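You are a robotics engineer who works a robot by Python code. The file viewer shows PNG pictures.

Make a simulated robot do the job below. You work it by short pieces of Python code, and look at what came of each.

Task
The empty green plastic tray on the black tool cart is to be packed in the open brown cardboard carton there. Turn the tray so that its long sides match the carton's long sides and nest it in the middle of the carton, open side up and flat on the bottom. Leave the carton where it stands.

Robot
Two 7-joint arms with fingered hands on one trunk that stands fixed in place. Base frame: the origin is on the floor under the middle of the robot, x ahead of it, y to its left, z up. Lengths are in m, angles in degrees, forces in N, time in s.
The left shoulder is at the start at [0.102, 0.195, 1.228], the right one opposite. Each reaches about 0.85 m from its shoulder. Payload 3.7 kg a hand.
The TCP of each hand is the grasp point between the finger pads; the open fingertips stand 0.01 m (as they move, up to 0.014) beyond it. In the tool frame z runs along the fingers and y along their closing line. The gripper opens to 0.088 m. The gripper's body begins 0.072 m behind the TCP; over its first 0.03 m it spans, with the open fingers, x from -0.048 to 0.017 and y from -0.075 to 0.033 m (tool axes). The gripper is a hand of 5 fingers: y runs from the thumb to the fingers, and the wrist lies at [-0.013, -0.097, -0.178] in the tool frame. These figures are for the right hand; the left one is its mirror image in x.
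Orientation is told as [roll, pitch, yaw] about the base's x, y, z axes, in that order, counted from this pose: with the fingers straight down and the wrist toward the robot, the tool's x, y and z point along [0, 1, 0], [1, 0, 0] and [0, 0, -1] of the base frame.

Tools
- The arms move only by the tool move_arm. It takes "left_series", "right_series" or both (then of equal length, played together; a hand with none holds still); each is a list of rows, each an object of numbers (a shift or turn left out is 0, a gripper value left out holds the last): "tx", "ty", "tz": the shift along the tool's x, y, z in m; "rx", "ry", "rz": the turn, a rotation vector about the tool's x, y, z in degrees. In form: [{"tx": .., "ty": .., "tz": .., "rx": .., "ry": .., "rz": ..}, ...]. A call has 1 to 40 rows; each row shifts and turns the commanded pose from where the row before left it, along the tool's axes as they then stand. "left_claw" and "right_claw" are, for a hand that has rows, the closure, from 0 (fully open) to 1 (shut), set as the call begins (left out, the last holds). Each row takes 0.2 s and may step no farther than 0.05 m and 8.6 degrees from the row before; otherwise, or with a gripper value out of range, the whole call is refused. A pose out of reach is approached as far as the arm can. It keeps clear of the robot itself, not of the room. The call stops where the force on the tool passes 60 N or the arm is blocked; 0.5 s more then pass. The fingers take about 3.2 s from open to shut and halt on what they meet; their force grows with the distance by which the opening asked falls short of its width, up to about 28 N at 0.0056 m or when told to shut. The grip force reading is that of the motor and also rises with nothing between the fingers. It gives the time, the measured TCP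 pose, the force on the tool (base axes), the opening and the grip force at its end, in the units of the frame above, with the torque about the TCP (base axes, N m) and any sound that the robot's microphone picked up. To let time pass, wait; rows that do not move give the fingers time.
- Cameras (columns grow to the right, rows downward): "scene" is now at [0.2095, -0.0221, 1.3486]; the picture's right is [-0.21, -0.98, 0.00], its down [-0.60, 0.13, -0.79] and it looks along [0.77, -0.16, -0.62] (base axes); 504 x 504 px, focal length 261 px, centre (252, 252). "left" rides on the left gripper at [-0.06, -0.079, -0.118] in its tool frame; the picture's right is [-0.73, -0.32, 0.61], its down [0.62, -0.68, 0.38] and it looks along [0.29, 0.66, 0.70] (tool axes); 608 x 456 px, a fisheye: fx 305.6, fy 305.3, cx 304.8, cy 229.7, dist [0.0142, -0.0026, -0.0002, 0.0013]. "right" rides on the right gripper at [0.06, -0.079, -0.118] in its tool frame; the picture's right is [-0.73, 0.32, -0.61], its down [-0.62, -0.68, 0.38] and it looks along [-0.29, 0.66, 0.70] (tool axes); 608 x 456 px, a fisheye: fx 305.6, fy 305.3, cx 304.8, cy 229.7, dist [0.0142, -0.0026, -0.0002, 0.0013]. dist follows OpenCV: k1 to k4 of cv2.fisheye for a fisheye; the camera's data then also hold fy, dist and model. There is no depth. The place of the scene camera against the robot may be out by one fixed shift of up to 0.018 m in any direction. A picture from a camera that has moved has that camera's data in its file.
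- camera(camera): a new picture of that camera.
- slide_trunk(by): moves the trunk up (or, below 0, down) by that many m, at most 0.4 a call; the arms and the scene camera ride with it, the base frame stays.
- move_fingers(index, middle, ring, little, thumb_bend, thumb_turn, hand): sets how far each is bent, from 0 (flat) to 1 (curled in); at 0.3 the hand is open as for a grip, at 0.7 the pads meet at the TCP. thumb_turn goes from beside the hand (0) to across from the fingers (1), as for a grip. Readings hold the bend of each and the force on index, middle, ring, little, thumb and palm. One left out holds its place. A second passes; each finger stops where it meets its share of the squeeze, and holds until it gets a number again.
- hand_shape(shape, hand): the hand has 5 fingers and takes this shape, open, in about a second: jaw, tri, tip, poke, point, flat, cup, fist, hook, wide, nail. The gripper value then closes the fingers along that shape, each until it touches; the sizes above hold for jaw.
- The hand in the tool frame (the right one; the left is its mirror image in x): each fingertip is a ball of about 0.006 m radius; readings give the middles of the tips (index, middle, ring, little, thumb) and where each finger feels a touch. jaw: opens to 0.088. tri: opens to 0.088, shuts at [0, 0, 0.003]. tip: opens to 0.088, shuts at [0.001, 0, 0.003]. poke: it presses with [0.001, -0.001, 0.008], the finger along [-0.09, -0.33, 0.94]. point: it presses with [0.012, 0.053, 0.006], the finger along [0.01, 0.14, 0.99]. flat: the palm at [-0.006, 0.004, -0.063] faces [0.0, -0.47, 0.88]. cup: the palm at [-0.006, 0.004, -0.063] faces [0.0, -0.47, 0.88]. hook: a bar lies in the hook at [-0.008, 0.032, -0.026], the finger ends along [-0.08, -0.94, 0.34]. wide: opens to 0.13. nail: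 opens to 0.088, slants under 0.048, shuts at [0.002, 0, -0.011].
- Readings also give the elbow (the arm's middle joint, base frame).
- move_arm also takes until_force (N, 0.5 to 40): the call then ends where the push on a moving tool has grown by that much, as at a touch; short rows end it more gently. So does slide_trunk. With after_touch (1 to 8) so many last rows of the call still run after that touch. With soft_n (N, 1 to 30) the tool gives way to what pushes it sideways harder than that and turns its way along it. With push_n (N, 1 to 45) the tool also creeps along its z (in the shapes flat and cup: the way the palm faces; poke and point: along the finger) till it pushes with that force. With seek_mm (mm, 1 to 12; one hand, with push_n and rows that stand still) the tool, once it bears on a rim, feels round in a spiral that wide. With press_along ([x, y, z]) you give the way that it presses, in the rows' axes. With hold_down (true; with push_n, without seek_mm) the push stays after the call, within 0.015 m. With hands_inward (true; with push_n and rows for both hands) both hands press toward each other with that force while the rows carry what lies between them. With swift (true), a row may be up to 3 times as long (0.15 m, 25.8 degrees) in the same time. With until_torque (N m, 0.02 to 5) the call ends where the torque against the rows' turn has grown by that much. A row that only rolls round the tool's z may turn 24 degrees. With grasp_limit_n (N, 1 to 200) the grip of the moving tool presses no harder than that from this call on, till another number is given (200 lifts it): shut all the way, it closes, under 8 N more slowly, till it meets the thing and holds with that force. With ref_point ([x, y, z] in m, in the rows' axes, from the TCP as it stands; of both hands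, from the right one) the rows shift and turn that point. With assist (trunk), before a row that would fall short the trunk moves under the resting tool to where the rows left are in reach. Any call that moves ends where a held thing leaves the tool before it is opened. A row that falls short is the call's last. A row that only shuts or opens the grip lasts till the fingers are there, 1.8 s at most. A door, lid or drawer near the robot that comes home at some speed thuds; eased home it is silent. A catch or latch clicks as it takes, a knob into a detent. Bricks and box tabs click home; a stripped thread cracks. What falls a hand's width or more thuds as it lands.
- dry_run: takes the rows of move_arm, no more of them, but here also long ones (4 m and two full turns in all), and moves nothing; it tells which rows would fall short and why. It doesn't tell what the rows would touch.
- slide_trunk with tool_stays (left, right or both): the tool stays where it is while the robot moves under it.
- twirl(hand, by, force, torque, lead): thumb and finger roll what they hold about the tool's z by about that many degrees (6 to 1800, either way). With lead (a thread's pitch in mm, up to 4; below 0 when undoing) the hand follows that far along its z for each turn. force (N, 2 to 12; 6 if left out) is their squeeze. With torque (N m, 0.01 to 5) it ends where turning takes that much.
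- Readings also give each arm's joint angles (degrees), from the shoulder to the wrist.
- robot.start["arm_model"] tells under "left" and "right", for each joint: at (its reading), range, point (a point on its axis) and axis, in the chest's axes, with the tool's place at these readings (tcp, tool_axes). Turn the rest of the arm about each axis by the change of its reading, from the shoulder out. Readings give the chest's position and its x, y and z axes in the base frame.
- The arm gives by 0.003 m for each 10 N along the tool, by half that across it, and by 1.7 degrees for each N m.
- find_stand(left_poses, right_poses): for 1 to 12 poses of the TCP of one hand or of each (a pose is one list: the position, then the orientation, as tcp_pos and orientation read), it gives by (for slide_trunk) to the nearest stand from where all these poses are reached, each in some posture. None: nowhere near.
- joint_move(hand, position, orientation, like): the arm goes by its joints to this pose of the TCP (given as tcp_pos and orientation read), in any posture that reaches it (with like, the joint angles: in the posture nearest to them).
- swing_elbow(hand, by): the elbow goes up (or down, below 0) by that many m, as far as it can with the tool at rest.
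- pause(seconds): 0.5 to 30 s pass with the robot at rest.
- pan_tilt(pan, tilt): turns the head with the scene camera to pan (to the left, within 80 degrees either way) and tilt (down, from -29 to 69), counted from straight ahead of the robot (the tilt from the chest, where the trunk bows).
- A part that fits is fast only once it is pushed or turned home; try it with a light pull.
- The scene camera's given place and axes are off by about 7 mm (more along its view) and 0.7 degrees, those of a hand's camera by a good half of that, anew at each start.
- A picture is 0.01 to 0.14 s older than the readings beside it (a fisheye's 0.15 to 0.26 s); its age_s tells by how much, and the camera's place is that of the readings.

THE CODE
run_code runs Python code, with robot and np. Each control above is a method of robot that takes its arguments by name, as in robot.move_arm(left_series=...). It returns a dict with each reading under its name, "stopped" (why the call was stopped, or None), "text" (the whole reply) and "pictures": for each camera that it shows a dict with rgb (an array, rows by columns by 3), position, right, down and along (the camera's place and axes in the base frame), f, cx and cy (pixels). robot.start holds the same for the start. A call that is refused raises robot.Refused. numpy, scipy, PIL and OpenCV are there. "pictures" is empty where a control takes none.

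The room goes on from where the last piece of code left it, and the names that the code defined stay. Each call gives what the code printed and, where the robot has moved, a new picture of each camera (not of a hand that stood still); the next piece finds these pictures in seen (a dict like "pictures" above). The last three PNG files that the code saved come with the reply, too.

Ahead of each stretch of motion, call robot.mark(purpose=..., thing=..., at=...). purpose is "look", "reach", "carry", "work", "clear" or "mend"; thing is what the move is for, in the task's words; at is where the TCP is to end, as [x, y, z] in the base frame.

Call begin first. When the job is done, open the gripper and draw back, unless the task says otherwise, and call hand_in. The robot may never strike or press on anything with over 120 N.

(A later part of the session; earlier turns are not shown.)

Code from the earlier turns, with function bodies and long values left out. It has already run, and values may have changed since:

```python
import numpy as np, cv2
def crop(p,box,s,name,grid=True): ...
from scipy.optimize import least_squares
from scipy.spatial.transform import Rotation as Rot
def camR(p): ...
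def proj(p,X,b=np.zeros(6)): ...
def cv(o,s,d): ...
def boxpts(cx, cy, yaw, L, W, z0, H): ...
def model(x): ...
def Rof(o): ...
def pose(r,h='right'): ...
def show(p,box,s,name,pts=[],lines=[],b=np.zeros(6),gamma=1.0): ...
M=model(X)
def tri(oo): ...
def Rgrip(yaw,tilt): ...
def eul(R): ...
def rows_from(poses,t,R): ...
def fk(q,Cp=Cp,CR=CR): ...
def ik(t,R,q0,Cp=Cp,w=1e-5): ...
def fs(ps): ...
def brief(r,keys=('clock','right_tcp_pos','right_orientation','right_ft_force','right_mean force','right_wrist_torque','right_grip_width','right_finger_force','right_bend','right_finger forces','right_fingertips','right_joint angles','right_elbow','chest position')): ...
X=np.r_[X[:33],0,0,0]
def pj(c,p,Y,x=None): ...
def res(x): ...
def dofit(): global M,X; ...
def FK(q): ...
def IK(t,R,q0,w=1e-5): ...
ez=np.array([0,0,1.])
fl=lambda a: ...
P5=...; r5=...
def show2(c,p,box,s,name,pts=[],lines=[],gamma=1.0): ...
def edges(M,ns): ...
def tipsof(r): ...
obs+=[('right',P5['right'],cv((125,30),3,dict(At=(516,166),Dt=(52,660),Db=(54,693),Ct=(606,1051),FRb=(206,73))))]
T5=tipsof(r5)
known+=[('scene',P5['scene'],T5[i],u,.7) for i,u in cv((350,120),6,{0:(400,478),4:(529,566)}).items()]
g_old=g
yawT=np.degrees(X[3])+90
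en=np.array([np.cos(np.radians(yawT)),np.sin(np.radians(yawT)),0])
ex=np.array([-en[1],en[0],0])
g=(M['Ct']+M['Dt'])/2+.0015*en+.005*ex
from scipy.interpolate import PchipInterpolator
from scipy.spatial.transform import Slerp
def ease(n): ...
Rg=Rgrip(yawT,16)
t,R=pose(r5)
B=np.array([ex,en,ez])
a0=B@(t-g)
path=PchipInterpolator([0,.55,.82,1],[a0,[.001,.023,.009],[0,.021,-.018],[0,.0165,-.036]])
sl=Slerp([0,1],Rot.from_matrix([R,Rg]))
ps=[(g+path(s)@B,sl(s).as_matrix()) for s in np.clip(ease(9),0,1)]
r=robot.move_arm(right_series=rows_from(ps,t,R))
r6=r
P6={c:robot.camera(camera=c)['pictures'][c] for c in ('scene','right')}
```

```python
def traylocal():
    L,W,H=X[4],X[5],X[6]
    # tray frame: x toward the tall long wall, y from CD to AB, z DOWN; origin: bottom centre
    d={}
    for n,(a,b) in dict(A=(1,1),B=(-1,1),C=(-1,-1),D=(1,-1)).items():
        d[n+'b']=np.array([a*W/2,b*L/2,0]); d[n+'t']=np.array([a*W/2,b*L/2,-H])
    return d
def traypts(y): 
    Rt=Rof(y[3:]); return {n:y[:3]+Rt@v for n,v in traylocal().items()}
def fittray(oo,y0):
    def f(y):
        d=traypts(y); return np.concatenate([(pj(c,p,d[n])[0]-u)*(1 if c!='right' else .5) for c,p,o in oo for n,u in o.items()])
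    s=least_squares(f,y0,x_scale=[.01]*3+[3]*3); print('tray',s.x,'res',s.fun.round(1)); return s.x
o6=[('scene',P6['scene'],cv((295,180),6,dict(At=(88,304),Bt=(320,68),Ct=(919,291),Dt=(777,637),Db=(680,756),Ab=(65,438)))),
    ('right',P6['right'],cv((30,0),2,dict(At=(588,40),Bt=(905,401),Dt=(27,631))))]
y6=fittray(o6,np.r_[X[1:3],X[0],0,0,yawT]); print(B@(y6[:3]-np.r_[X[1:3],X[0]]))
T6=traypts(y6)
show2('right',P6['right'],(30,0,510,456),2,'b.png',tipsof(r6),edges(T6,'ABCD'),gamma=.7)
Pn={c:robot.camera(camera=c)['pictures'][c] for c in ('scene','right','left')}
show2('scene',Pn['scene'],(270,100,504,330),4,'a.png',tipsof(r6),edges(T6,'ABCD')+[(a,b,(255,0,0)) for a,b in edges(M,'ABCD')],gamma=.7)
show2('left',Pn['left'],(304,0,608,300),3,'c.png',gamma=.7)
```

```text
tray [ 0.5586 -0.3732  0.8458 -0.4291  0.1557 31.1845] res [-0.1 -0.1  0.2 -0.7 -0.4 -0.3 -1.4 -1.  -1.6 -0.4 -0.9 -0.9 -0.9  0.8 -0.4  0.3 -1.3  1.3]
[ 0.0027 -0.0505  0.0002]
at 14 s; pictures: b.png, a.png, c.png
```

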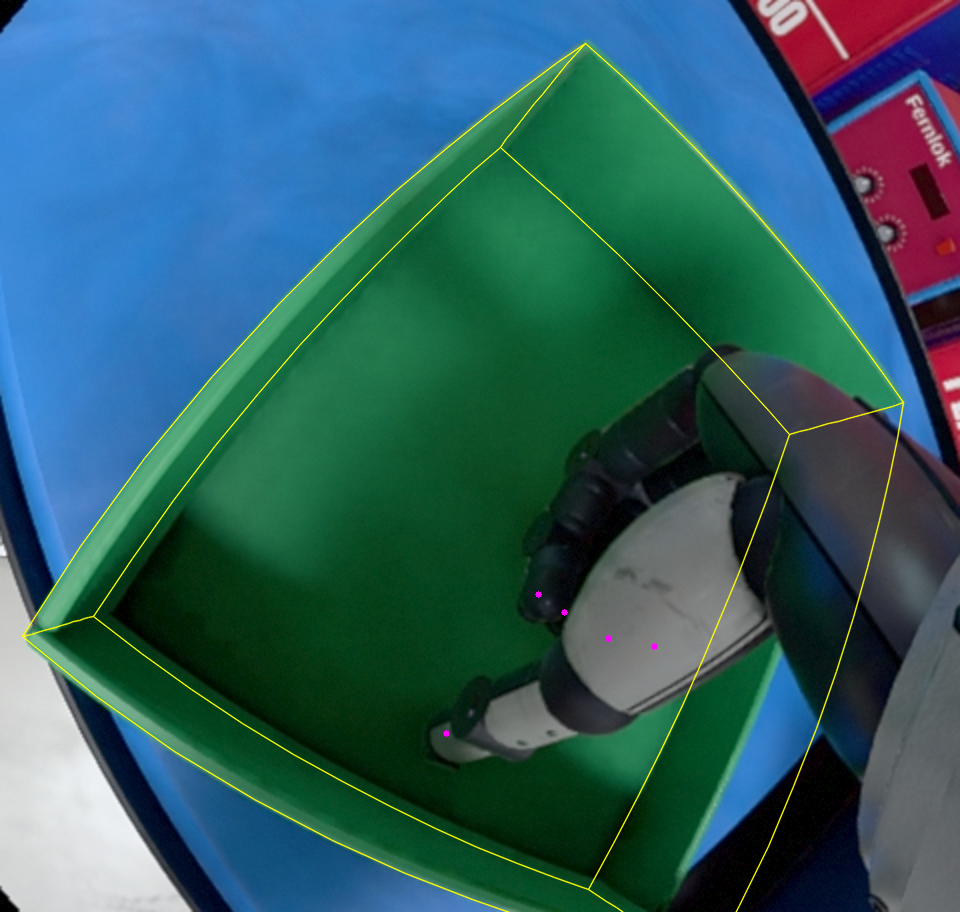

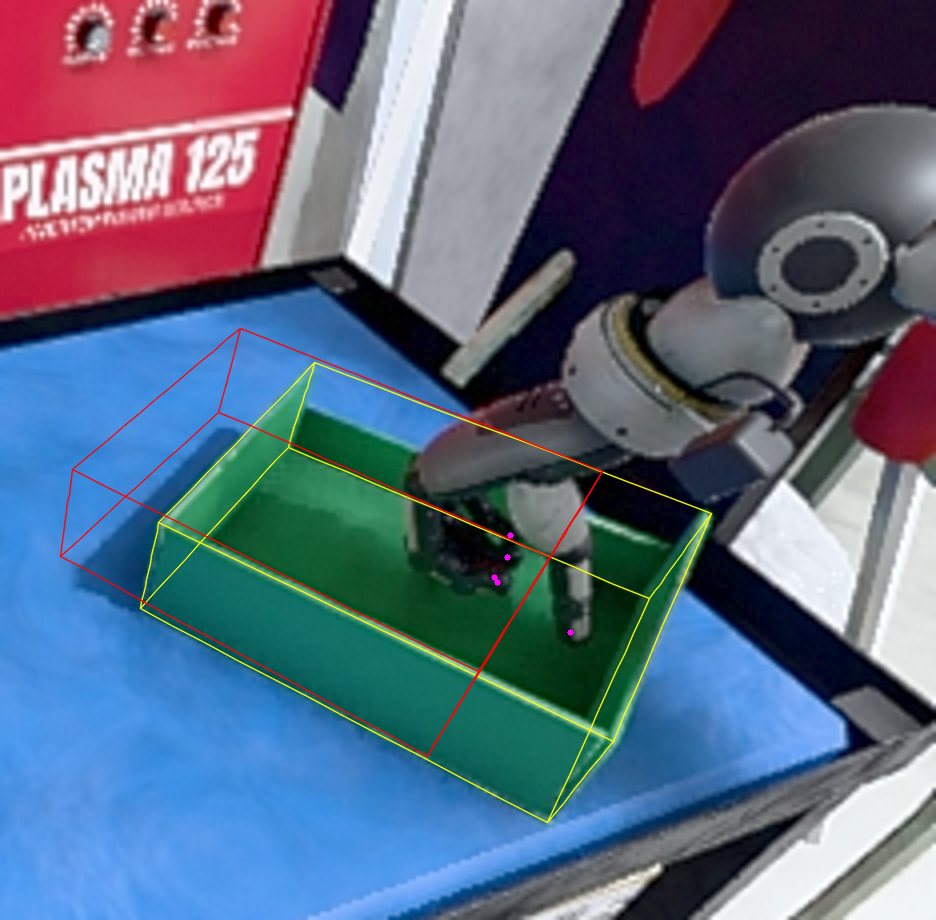

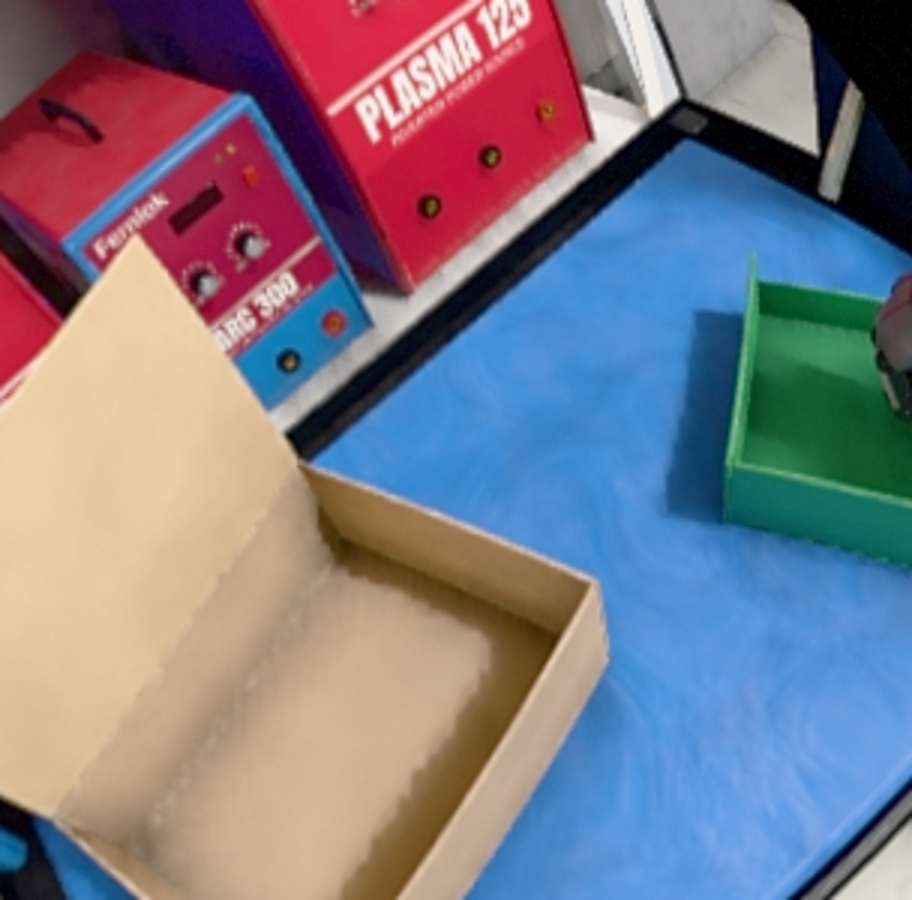

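```python
_model0=model
def model(x):
    d=_model0(x)
    b,t_,u,v=boxpts(x[36],x[37],x[38],x[4],x[5],x[0],x[6])
    for i,n in enumerate('ABCD'): d[n+'b2']=b[i]; d[n+'t2']=t_[i]
    return d
X=np.r_[X[:36],y6[0],y6[1],np.radians(y6[5]-90)]
obs+=[(c,p,{n+'2':u for n,u in o.items()}) for c,p,o in o6]
obs+=[('left',Pn['left'],cv((304,0),3,dict(At2=(724,461),Bt2=(752,251),Ab2=(724,521))))]
T6t=tipsof(r6)
known+=[('scene',P6['scene'],T6t[4],np.array([340+513/7-.5,170+612/7-.5]),.7)]
fit=dofit()
yawT=np.degrees(X[38])+90; yawC=np.degrees(X[9])+90
en=np.array([np.cos(np.radians(yawT)),np.sin(np.radians(yawT)),0]); ex=np.array([-en[1],en[0],0]); B=np.array([ex,en,ez])
g=(M['Ct2']+M['Dt2'])/2+.002*en+.005*ex
t,R=pose(r6); a0=B@(t-g); print(yawT,g,a0)
Rg=Rgrip(yawT,16)
path=PchipInterpolator([0,.35,.6,1],[a0,[a0[0],a0[1]-.003,.000],[0,.053,.018],[0,.024,.018]])
sl=Slerp([0,1],Rot.from_matrix([R,Rg]))
ps=[(g+path(s)@B,sl(s).as_matrix()) for s in np.clip(ease(9),0,1)]
for p_ in ps: print(B@(p_[0]-g))
d=robot.dry_run(right_series=rows_from(ps,t,R)); print(d['text'])
if 'fall short' not in d['text'] and abs(a0[1]-.069)<.006:
    robot.mark(purpose="mend",thing="green plastic tray",at=fl(g+.0165*en-.036*ez))
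    r=robot.move_arm(right_series=rows_from(ps,t,R)); brief(r); r7=r
    P7={c:robot.camera(camera=c)['pictures'][c] for c in ('scene','right')}
    print(B@(pose(r7)[0]-g))
    T2={k[:-1]:v for k,v in M.items() if k.endswith('2')}
    show2('right',P7['right'],(30,0,510,456),2,'a.png',tipsof(r7),edges(T2,'ABCD'),gamma=.7)
    show2('scene',P7['scene'],(290,130,500,320),5,'c.png',tipsof(r7),edges(T2,'ABCD'),gamma=.55)
```

```text
[ 0.8461  0.6035 -0.35   -1.0487  0.1987  0.1691  0.0578  0.6324  0.019   0.3506  0.2576  0.1958  0.0894 -0.0003  0.19  ] [-60.0878  20.0903]
[0.001  0.0007 0.0007 0.0026 0.0004 0.0004 0.0005 0.0013 0.0007 0.0023 0.0006 0.0007 0.0006 0.0012 0.0009]
[[-0.0039 -0.0023 -0.0118  0.0111  0.0083 -0.0058]
 [ 0.003  -0.0014 -0.0044 -0.0001  0.0023 -0.0092]
 [ 0.0021 -0.0022  0.0049  0.0008 -0.0002  0.0031]] [-0.0001  0.0063 -0.0093  0.5588 -0.3726 -1.0251]
4.601236313394679 0.9629329526786571
31.266793472175635 [ 0.4729 -0.4188  0.9039] [-0.0032  0.0683 -0.0376]
[-0.0032  0.0682 -0.03  ]
[-0.0032  0.0676 -0.0186]
[-0.0032  0.0662 -0.0058]
[-0.0025  0.0629  0.0072]
[-0.0001  0.0546  0.0176]
[0.     0.0459 0.018 ]
[-0.     0.037  0.018]
[-0.      0.0292  0.018 ]
[-0.     0.024  0.018]
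every row is in reach
right fingertips at the last pose, as now bent (base frame): [[0.485, -0.407, 0.946], [0.494, -0.416, 0.939], [0.5, -0.427, 0.943], [0.508, -0.433, 0.948], [0.456, -0.43, 0.934]]
stopped None
clock: 16.1
right_tcp_pos: [0.4929, -0.4056, 0.9229]
right_orientation: [0.1, 16.2, 31.4]
right_ft_force: [0.0, -0.5, -0.2]
right_wrist_torque: [0.0, -0.01, 0.0]
right_grip_width: 0.0239
right_finger_force: 0.0
right_shape: fingers
right_bend: [0.84, 0.8, 0.8, 0.8, 0.39, 0.98]
right_finger forces: [0.0, 0.0, 0.0, 0.1, 0.0, 0.1]
right_fingertips: [[0.0035, -0.0128, -0.0192], [-0.0084, -0.0086, -0.0129], [-0.02, -0.0099, -0.0172], [-0.0299, -0.0075, -0.0231], [-0.0004, -0.045, 0.0022]]
right_joint angles: [75.6, 100.6, -53.9, 120.7, 97.3, -61.4, -10.4]
right_elbow: [0.1689, -0.5268, 1.1669]
right joints allow a turn about the tool's z of: [90.0, -90.0]
trunk travel left (down, up): [-0.147, 0.269]
chest position: [0.168, -0.0003, 1.1313]
head pan, tilt: [-20.0, 47.0]
[0.0009 0.0239 0.019 ]
at 16 s; pictures: scene, right, a.png, c.png
```

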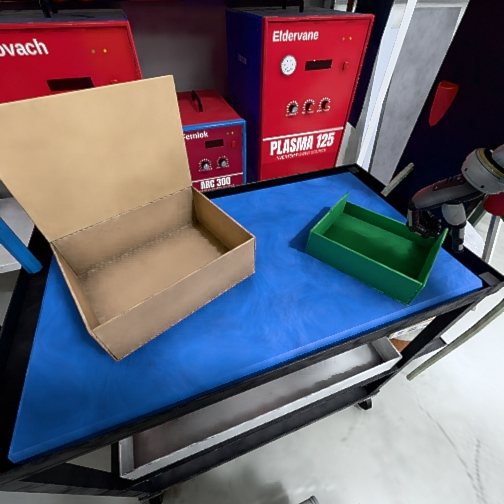

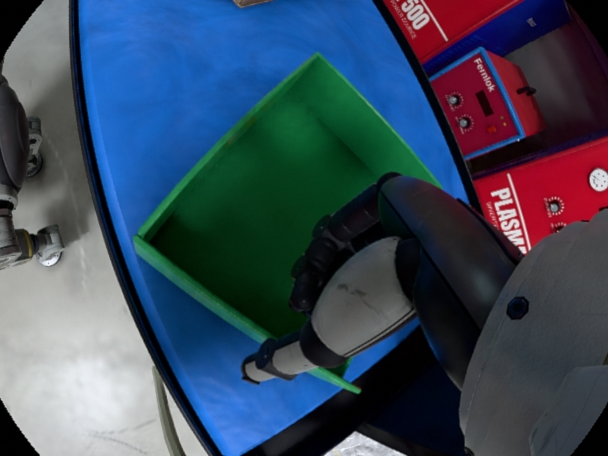

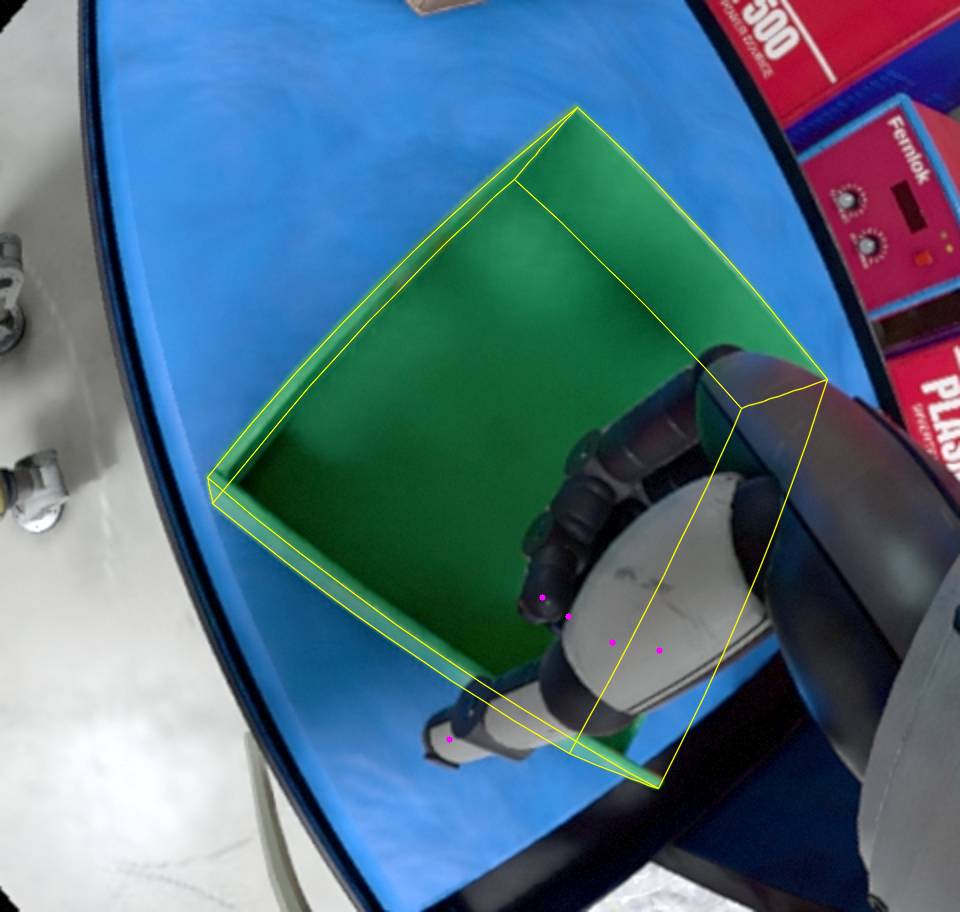

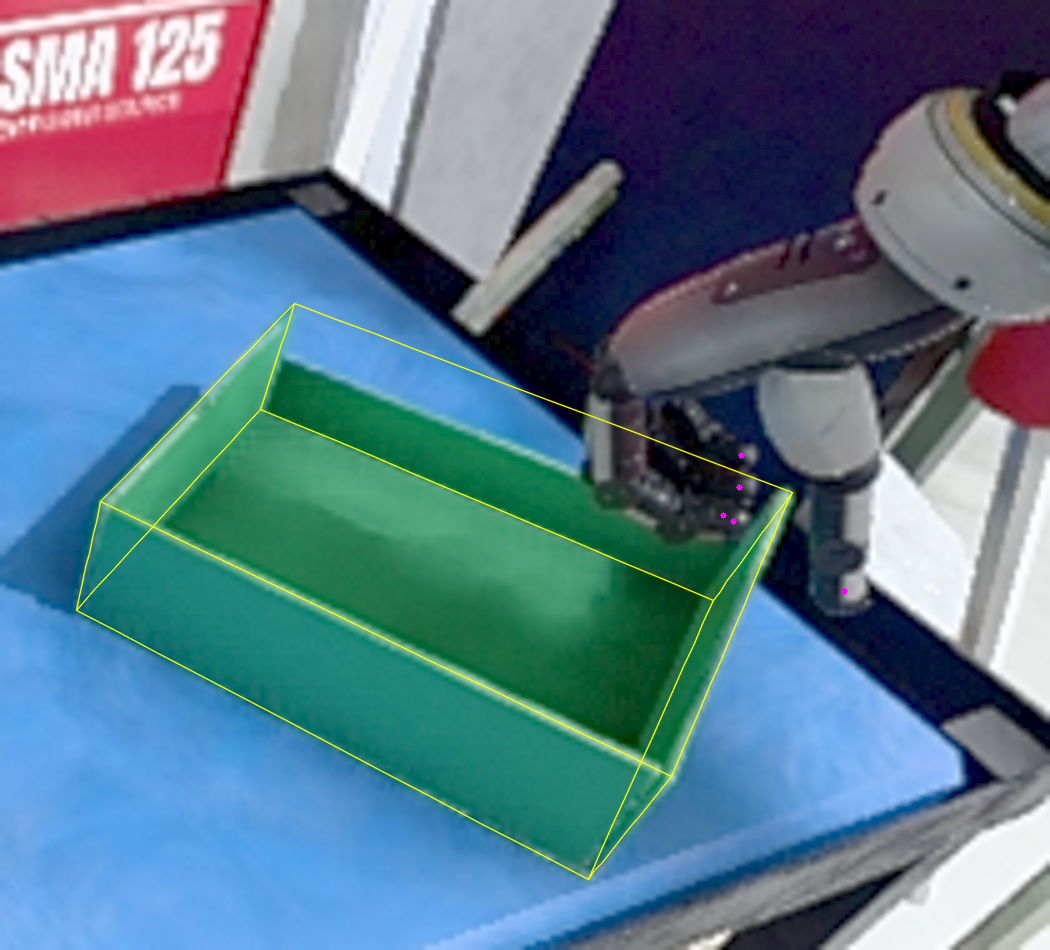

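```python
cmd=ps[-1]; a0=B@(cmd[0]-g)
path=PchipInterpolator([0,.65,1],[a0,[0,.0215,-.018],[0,.017,-.036]])
ps=[(g+path(s)@B,Rg) for s in np.linspace(0,1,12)[1:]]
robot.mark(purpose="reach",thing="green plastic tray",at=fl(ps[-1][0]))
r=robot.move_arm(right_series=rows_from(ps,*cmd),until_force=4); brief(r); r8=r; cmd=ps[-1]
P8={c:robot.camera(camera=c)['pictures'][c] for c in ('scene','right')}
print(B@(pose(r8)[0]-g))
show2('right',P8['right'],(30,0,510,456),2,'a.png',tipsof(r8),edges(T2,'ABCD'),gamma=.7)
show2('scene',P8['scene'],(290,130,500,320),5,'c.png',tipsof(r8),edges(T2,'ABCD'),gamma=.55)
```

```text
stopped None
clock: 18.7
right_tcp_pos: [0.4862, -0.4094, 0.87]
right_orientation: [0.1, 16.2, 31.4]
right_ft_force: [0.0, -0.1, 0.4]
right_wrist_torque: [0.0, 0.03, 0.02]
right_grip_width: 0.0239
right_finger_force: 0.1
right_shape: fingers
right_bend: [0.84, 0.8, 0.8, 0.8, 0.39, 0.98]
right_finger forces: [0.0, 0.0, 0.1, 0.1, 0.0, 0.0]
right_fingertips: [[0.0035, -0.0128, -0.0192], [-0.0084, -0.0086, -0.0129], [-0.02, -0.0099, -0.0172], [-0.0299, -0.0075, -0.0231], [-0.0004, -0.045, 0.0022]]
right_joint angles: [71.1, 100.5, -59.5, 120.3, 93.2, -52.5, -11.3]
right_elbow: [0.1723, -0.5271, 1.1562]
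right joints allow a turn about the tool's z of: [100.0, -170.0]
trunk travel left (down, up): [-0.147, 0.269]
chest position: [0.1679, -0.0003, 1.1314]
head pan, tilt: [-20.0, 47.0]
[ 0.0012  0.0162 -0.0339]
at 19 s; pictures: scene, right, a.png, c.png
```

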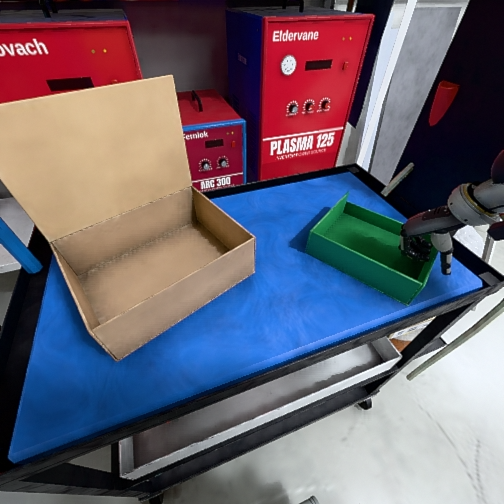

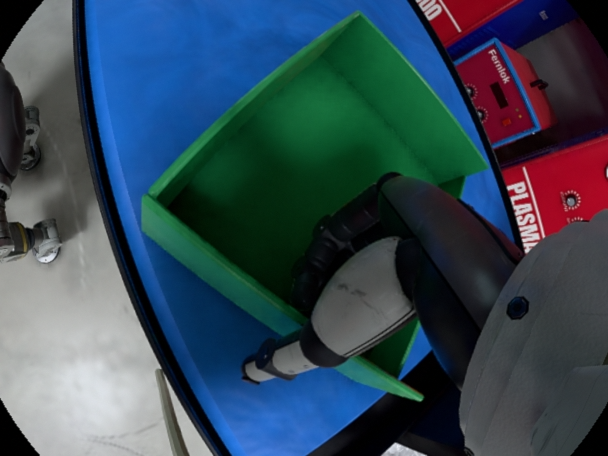

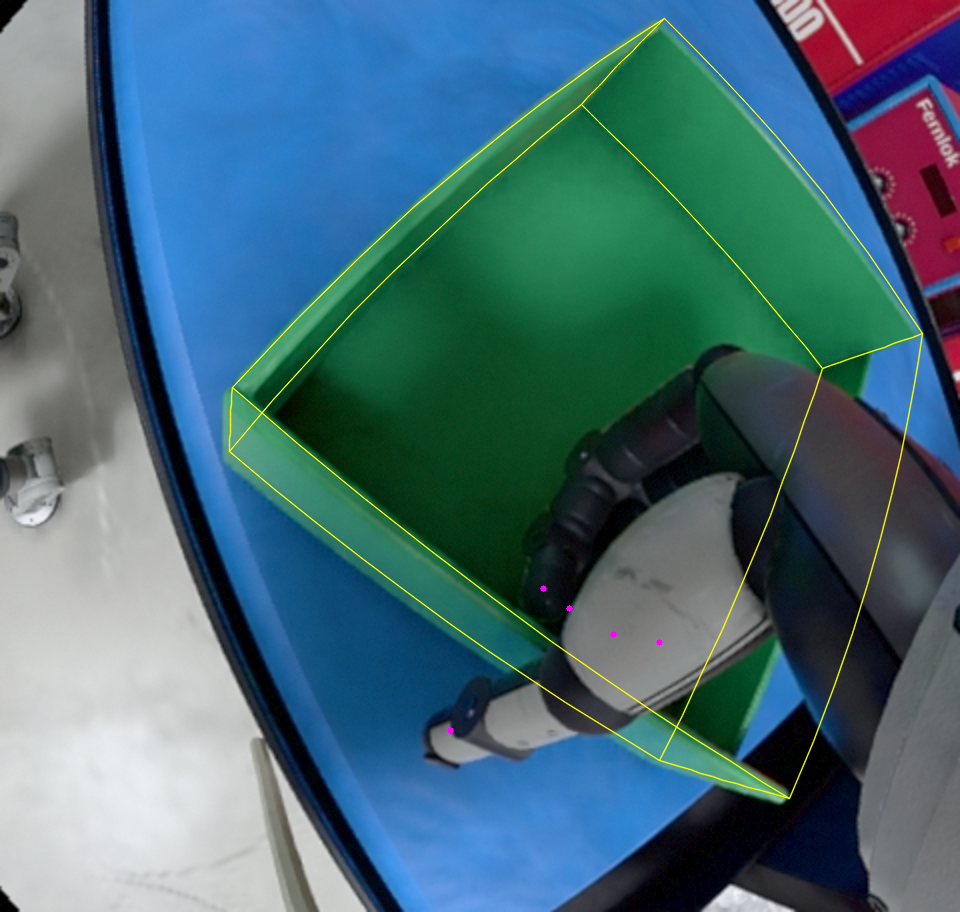

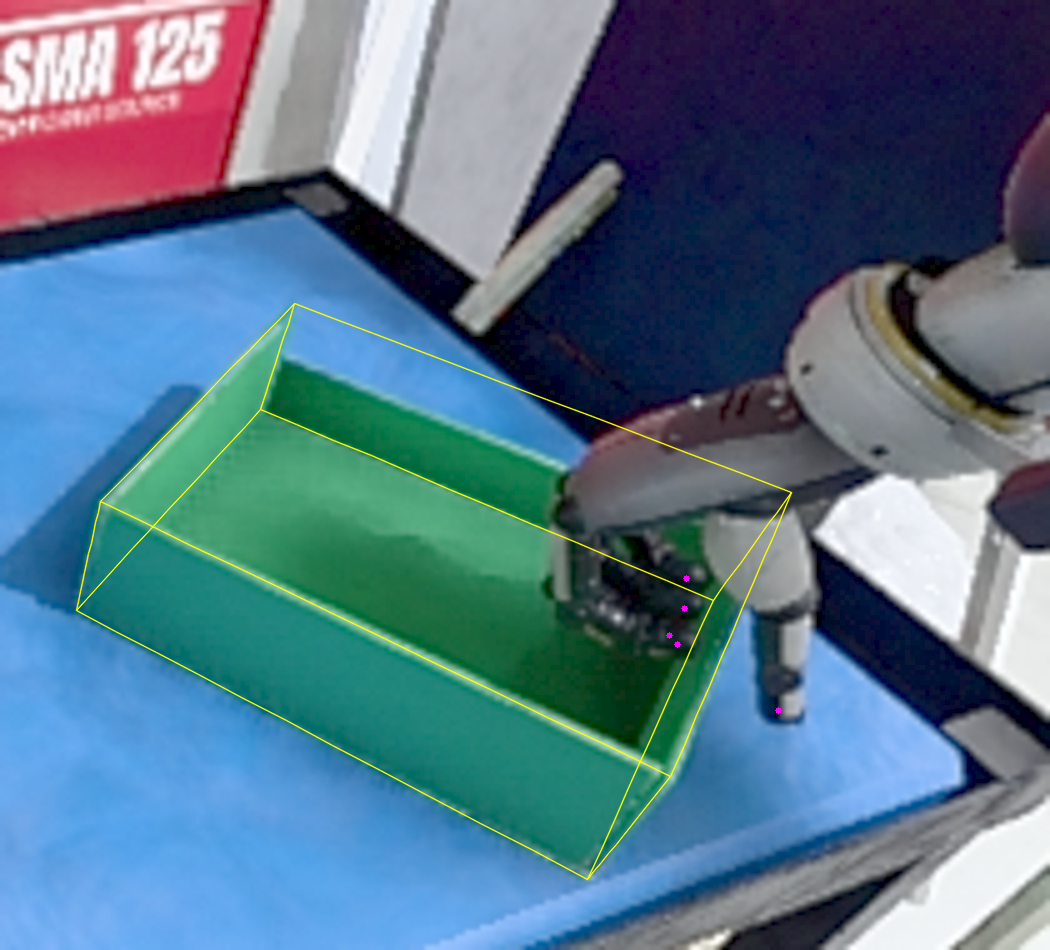

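```python
r=robot.move_fingers(thumb_bend=.7,hand='right'); brief(r); r9=r
P9={c:robot.camera(camera=c)['pictures'][c] for c in ('scene','right')}
show2('right',P9['right'],(30,0,510,456),2,'a.png',tipsof(r9),edges(T2,'ABCD'),gamma=.7)
show2('scene',P9['scene'],(290,130,500,320),5,'c.png',tipsof(r9),edges(T2,'ABCD'),gamma=.55)
```

```text
stopped None
clock: 19.9
right_tcp_pos: [0.4858, -0.4106, 0.8731]
right_orientation: [-0.2, 15.1, 31.3]
right_ft_force: [-5.1, -2.9, 6.5]
right_mean force: [-3.07, -1.46, 4.33]
right_wrist_torque: [0.27, -0.5, -0.06]
right_grip_width: 0.0097
right_finger_force: 39.0
right_shape: fingers
right_bend: [0.82, 0.8, 0.79, 0.8, 0.68, 1.0]
right_finger forces: [27.8, 1.7, 6.5, 0.1, 41.9, 0.0]
right_fingertips: [[0.0043, -0.0084, -0.0173], [-0.0081, -0.0073, -0.0136], [-0.0216, -0.0076, -0.0162], [-0.0291, -0.0071, -0.0228], [-0.0021, -0.0199, 0.0045]]
right_touch: [[0.0065, -0.0143, -0.014], [-0.0124, -0.0131, -0.0089], [-0.0228, -0.0133, -0.0115], -, [0.0001, -0.0206, -0.0258]]
right_joint angles: [71.3, 101.2, -59.8, 120.5, 93.6, -51.3, -11.7]
right_elbow: [0.1674, -0.5266, 1.1608]
trunk travel left (down, up): [-0.147, 0.269]
chest position: [0.167, 0.0007, 1.1307]
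head pan, tilt: [-20.0, 47.0]
at 20 s; pictures: scene, right, a.png, c.png
```

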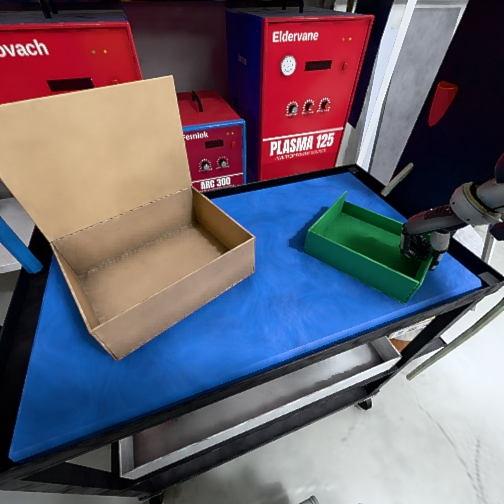

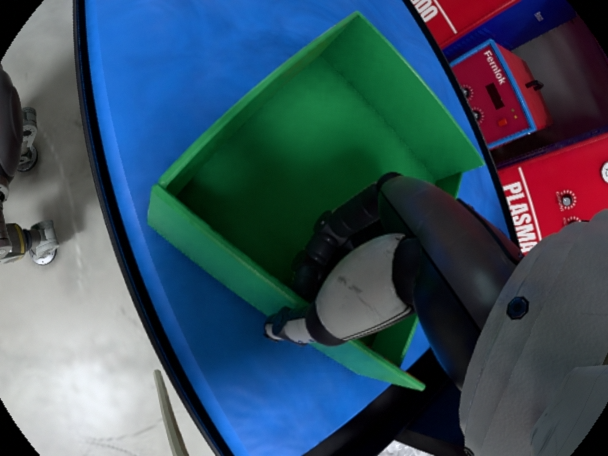

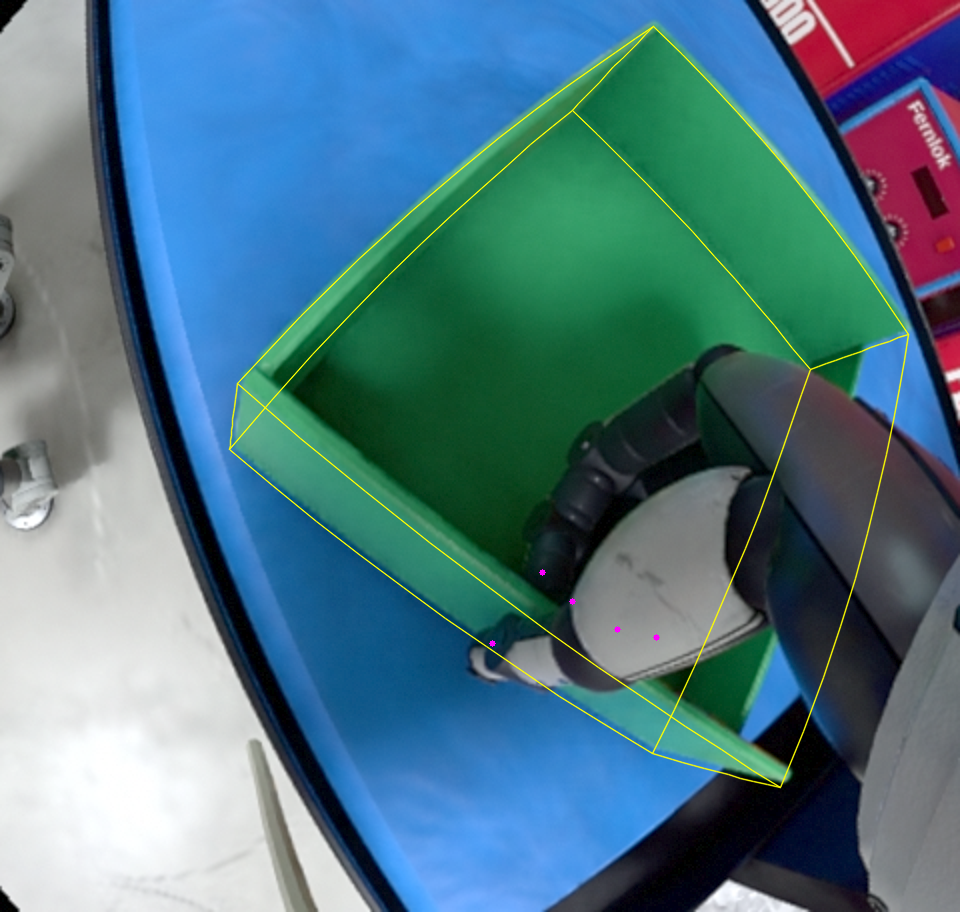

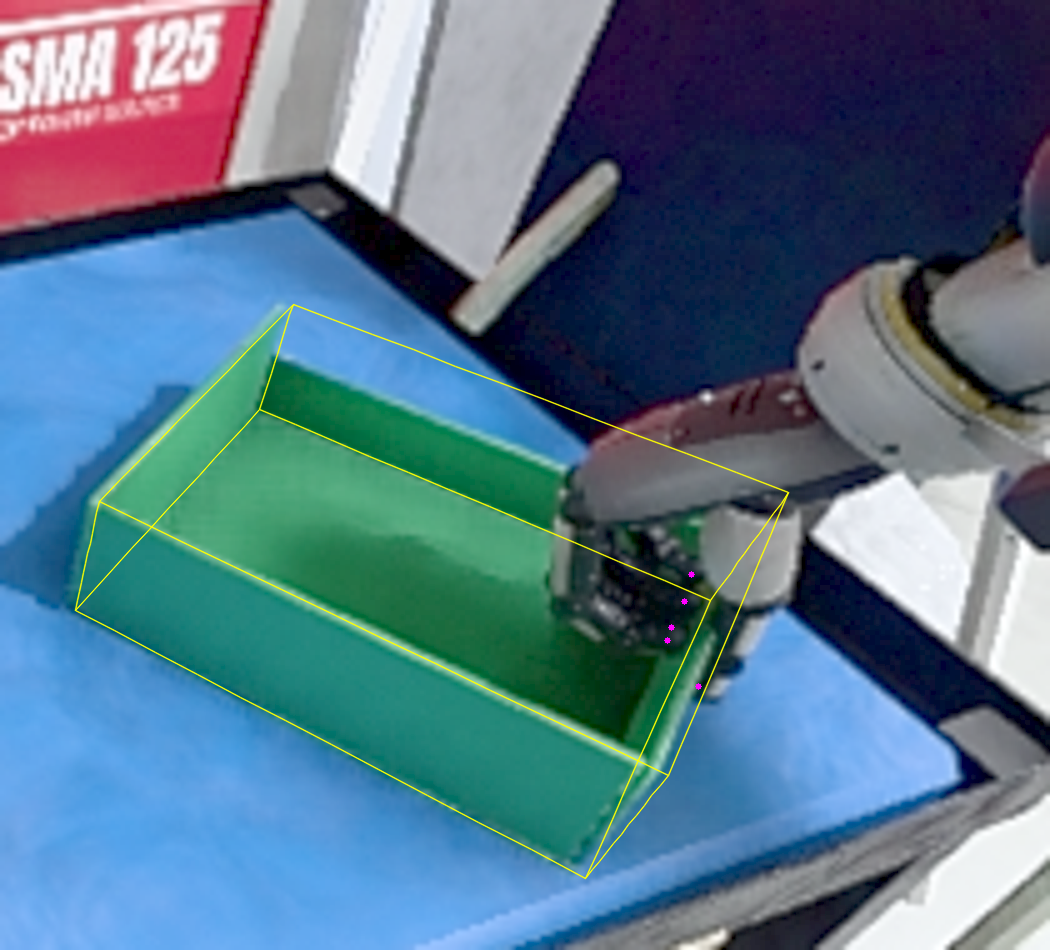

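```python
cc=np.r_[X[7:9],X[0]]; vv=np.array([-np.sin(X[9]),np.cos(X[9]),0]); uu=np.array([np.cos(X[9]),np.sin(X[9]),0])
pl=cc-vv*(X[4]/2-.013)-.006*uu+[0,0,X[6]-.031]
robot.mark(purpose="carry",thing="green plastic tray",at=fl(pl))
ps=[(cmd[0]+.065*s*ez+.01*s*s*ex,Rgrip(yawT+3*s*s,16+3*min(1,2*s))) for s in ease(6)]
r=robot.move_arm(right_series=rows_from(ps,*cmd)); brief(r); r10=r; cmd=ps[-1]
print(cmd[0],eul(cmd[1]))
P10={c:robot.camera(camera=c)['pictures'][c] for c in ('scene','right','left')}
show2('right',P10['right'],(30,0,510,456),2,'a.png',gamma=.7)
show2('scene',P10['scene'],(290,130,480,300),6,'b.png',gamma=.7)
show2('left',P10['left'],(500,40,608,180),7,'c.png',gamma=.8)
```

```text
stopped None
clock: 21.5
right_tcp_pos: [0.4817, -0.4037, 0.934]
right_orientation: [0.0, 19.4, 34.3]
right_ft_force: [0.4, -0.2, -1.6]
right_wrist_torque: [-0.06, 0.11, 0.03]
right_grip_width: 0.0059
right_finger_force: 23.4
right_shape: fingers
right_bend: [0.8, 0.8, 0.81, 0.8, 0.7, 1.0]
right_finger forces: [14.7, 3.5, 6.1, 0.0, 22.3, 0.0]
right_fingertips: [[0.0045, -0.0071, -0.0128], [-0.0073, -0.0086, -0.013], [-0.0222, -0.0108, -0.0176], [-0.0303, -0.0082, -0.0242], [0.002, -0.0188, 0.0051]]
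right_touch: [[0.0072, -0.0114, -0.0086], [-0.0064, -0.0125, -0.0093], [-0.0193, -0.0132, -0.0161], -, [0.0011, -0.0152, 0.0049]]
right_joint angles: [74.8, 100.8, -50.3, 121.9, 98.5, -66.8, -11.8]
right_elbow: [0.17, -0.5243, 1.1621]
right joints allow a turn about the tool's z of: [80.0, -80.0]
trunk travel left (down, up): [-0.147, 0.269]
chest position: [0.1676, -0.0003, 1.1308]
head pan, tilt: [-20.0, 47.0]
[ 0.4823 -0.4015  0.9329] [ 0.     19.     34.2668]
at 22 s; pictures: scene, right, a.png, b.png, c.png
```

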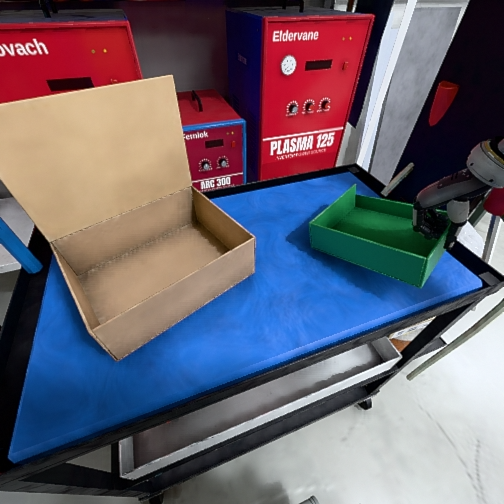

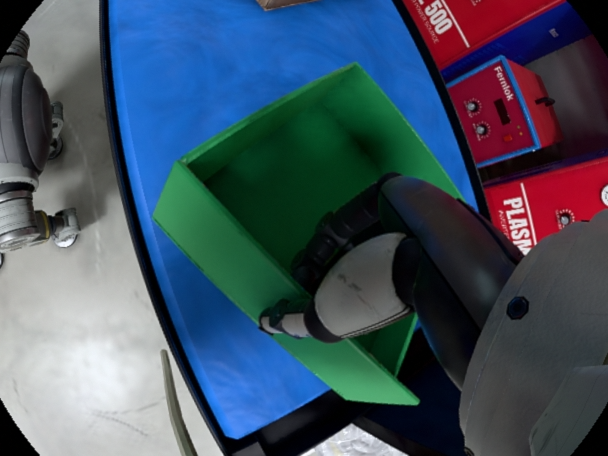

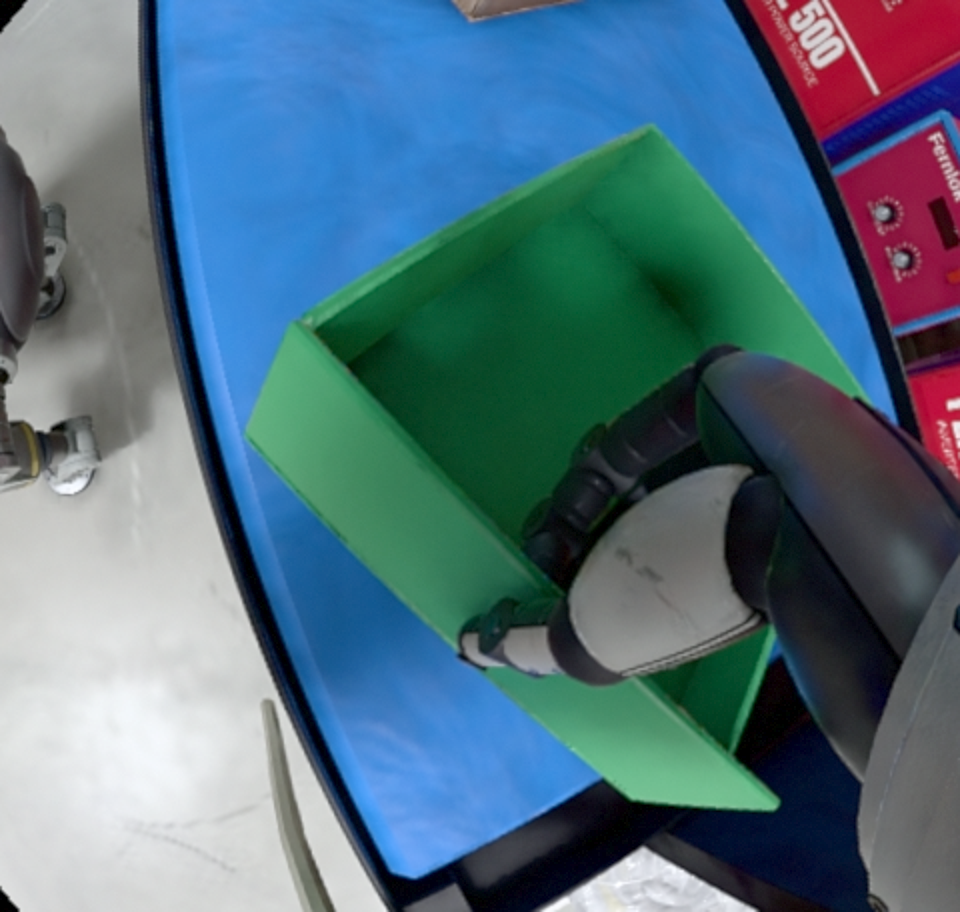

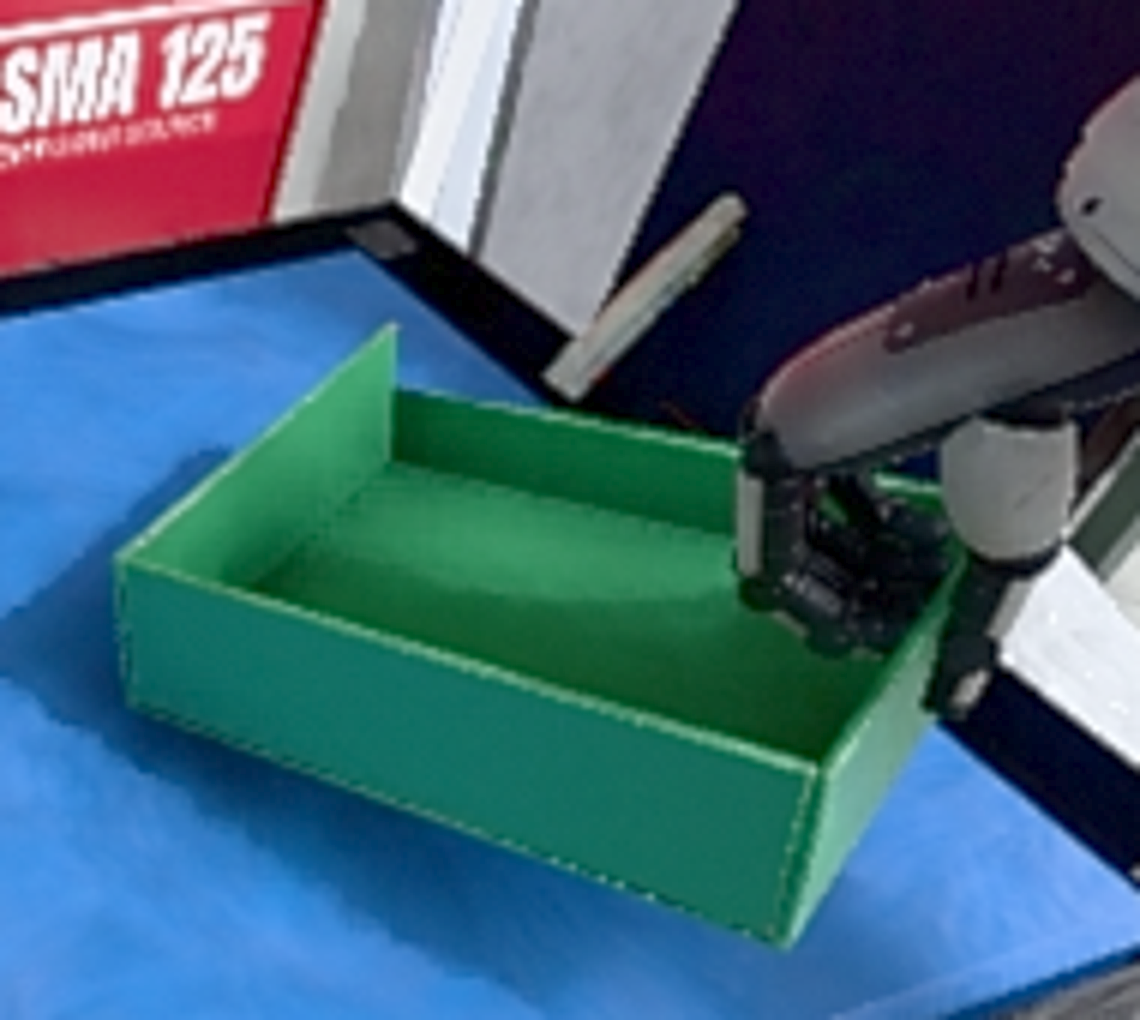

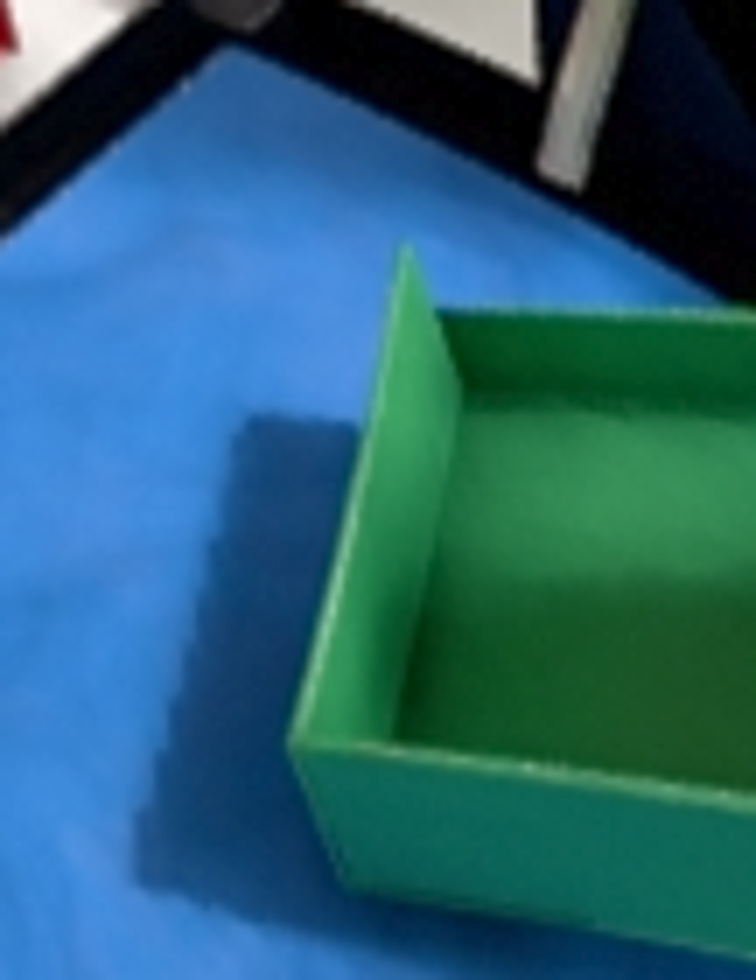

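```python
o10=[('scene',P10['scene'],cv((290,130),6,dict(At=(114,558),Bt=(392,322),Dt=(828,774),Db=(787,950),Ab=(126,703)))),
    ('right',P10['right'],cv((30,0),2,dict(At=(652,123),Dt=(291,322),Db=(246,434),Ct=(777,811),Cb=(634,801)))),
    ('left',P10['left'],cv((500,40),7,dict(At=(287,745),Bt=(404,241),Ab=(342,888))))]
y10=fittray(o10,y6)
T10=traypts(y10)
t,R=pose(r10)
for k,v in T10.items(): print(k,v,R.T@(v-t))
Rrel=R.T@Rof(y10[3:]); trel=R.T@(y10[:3]-t)
print(Rot.from_matrix(Rrel).as_rotvec(degrees=True),trel)
for q in r10['right_fingertips']: print(Rrel.T@(np.array(q)-trel)-[0,-X[4]/2,-X[6]])
show2('scene',P10['scene'],(290,130,480,300),6,'b.png',tipsof(r10),edges(T10,'ABCD'),gamma=.6)
```

```text
tray [ 0.5511 -0.3791  0.8842 -3.817  14.8857 24.9865] res [ 0.1  0.3  0.2 -0.2  0.9  0.3  0.4 -0.3  0.6  0.2 -0.3  0.9  0.  -0.2 -0.2 -0.5 -0.6 -1.   0.  -0.6 -0.2 -0.1 -0.6 -0.6  0.3 -0.8]
Ab [ 0.6011 -0.2627  0.8532] [0.0492 0.1948 0.017 ]
At [ 0.6129 -0.2529  0.909 ] [ 0.0506  0.1907 -0.0407]
Bb [ 0.675  -0.4144  0.8641] [-0.1178  0.1682  0.0149]
Bt [ 0.6868 -0.4047  0.9199] [-0.1164  0.164  -0.0428]
Cb [ 0.501  -0.4955  0.9152] [-0.0867 -0.0275  0.0297]
Ct [ 0.5128 -0.4858  0.9709] [-0.0853 -0.0317 -0.028 ]
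Db [ 0.4271 -0.3438  0.9043] [ 0.0803 -0.0009  0.0318]
Dt [ 0.4389 -0.334   0.9601] [ 0.0817 -0.005  -0.0259]
[-4.2051 -1.0614  9.0463] [-0.0188  0.0836  0.0233]
[0.0082 0.009  0.0148]
[-0.0037  0.0094  0.0147]
[-0.0188  0.0099  0.0103]
[-0.0265  0.0142  0.0042]
[ 0.0041 -0.0034  0.0318]
at 22 s; pictures: b.png
```

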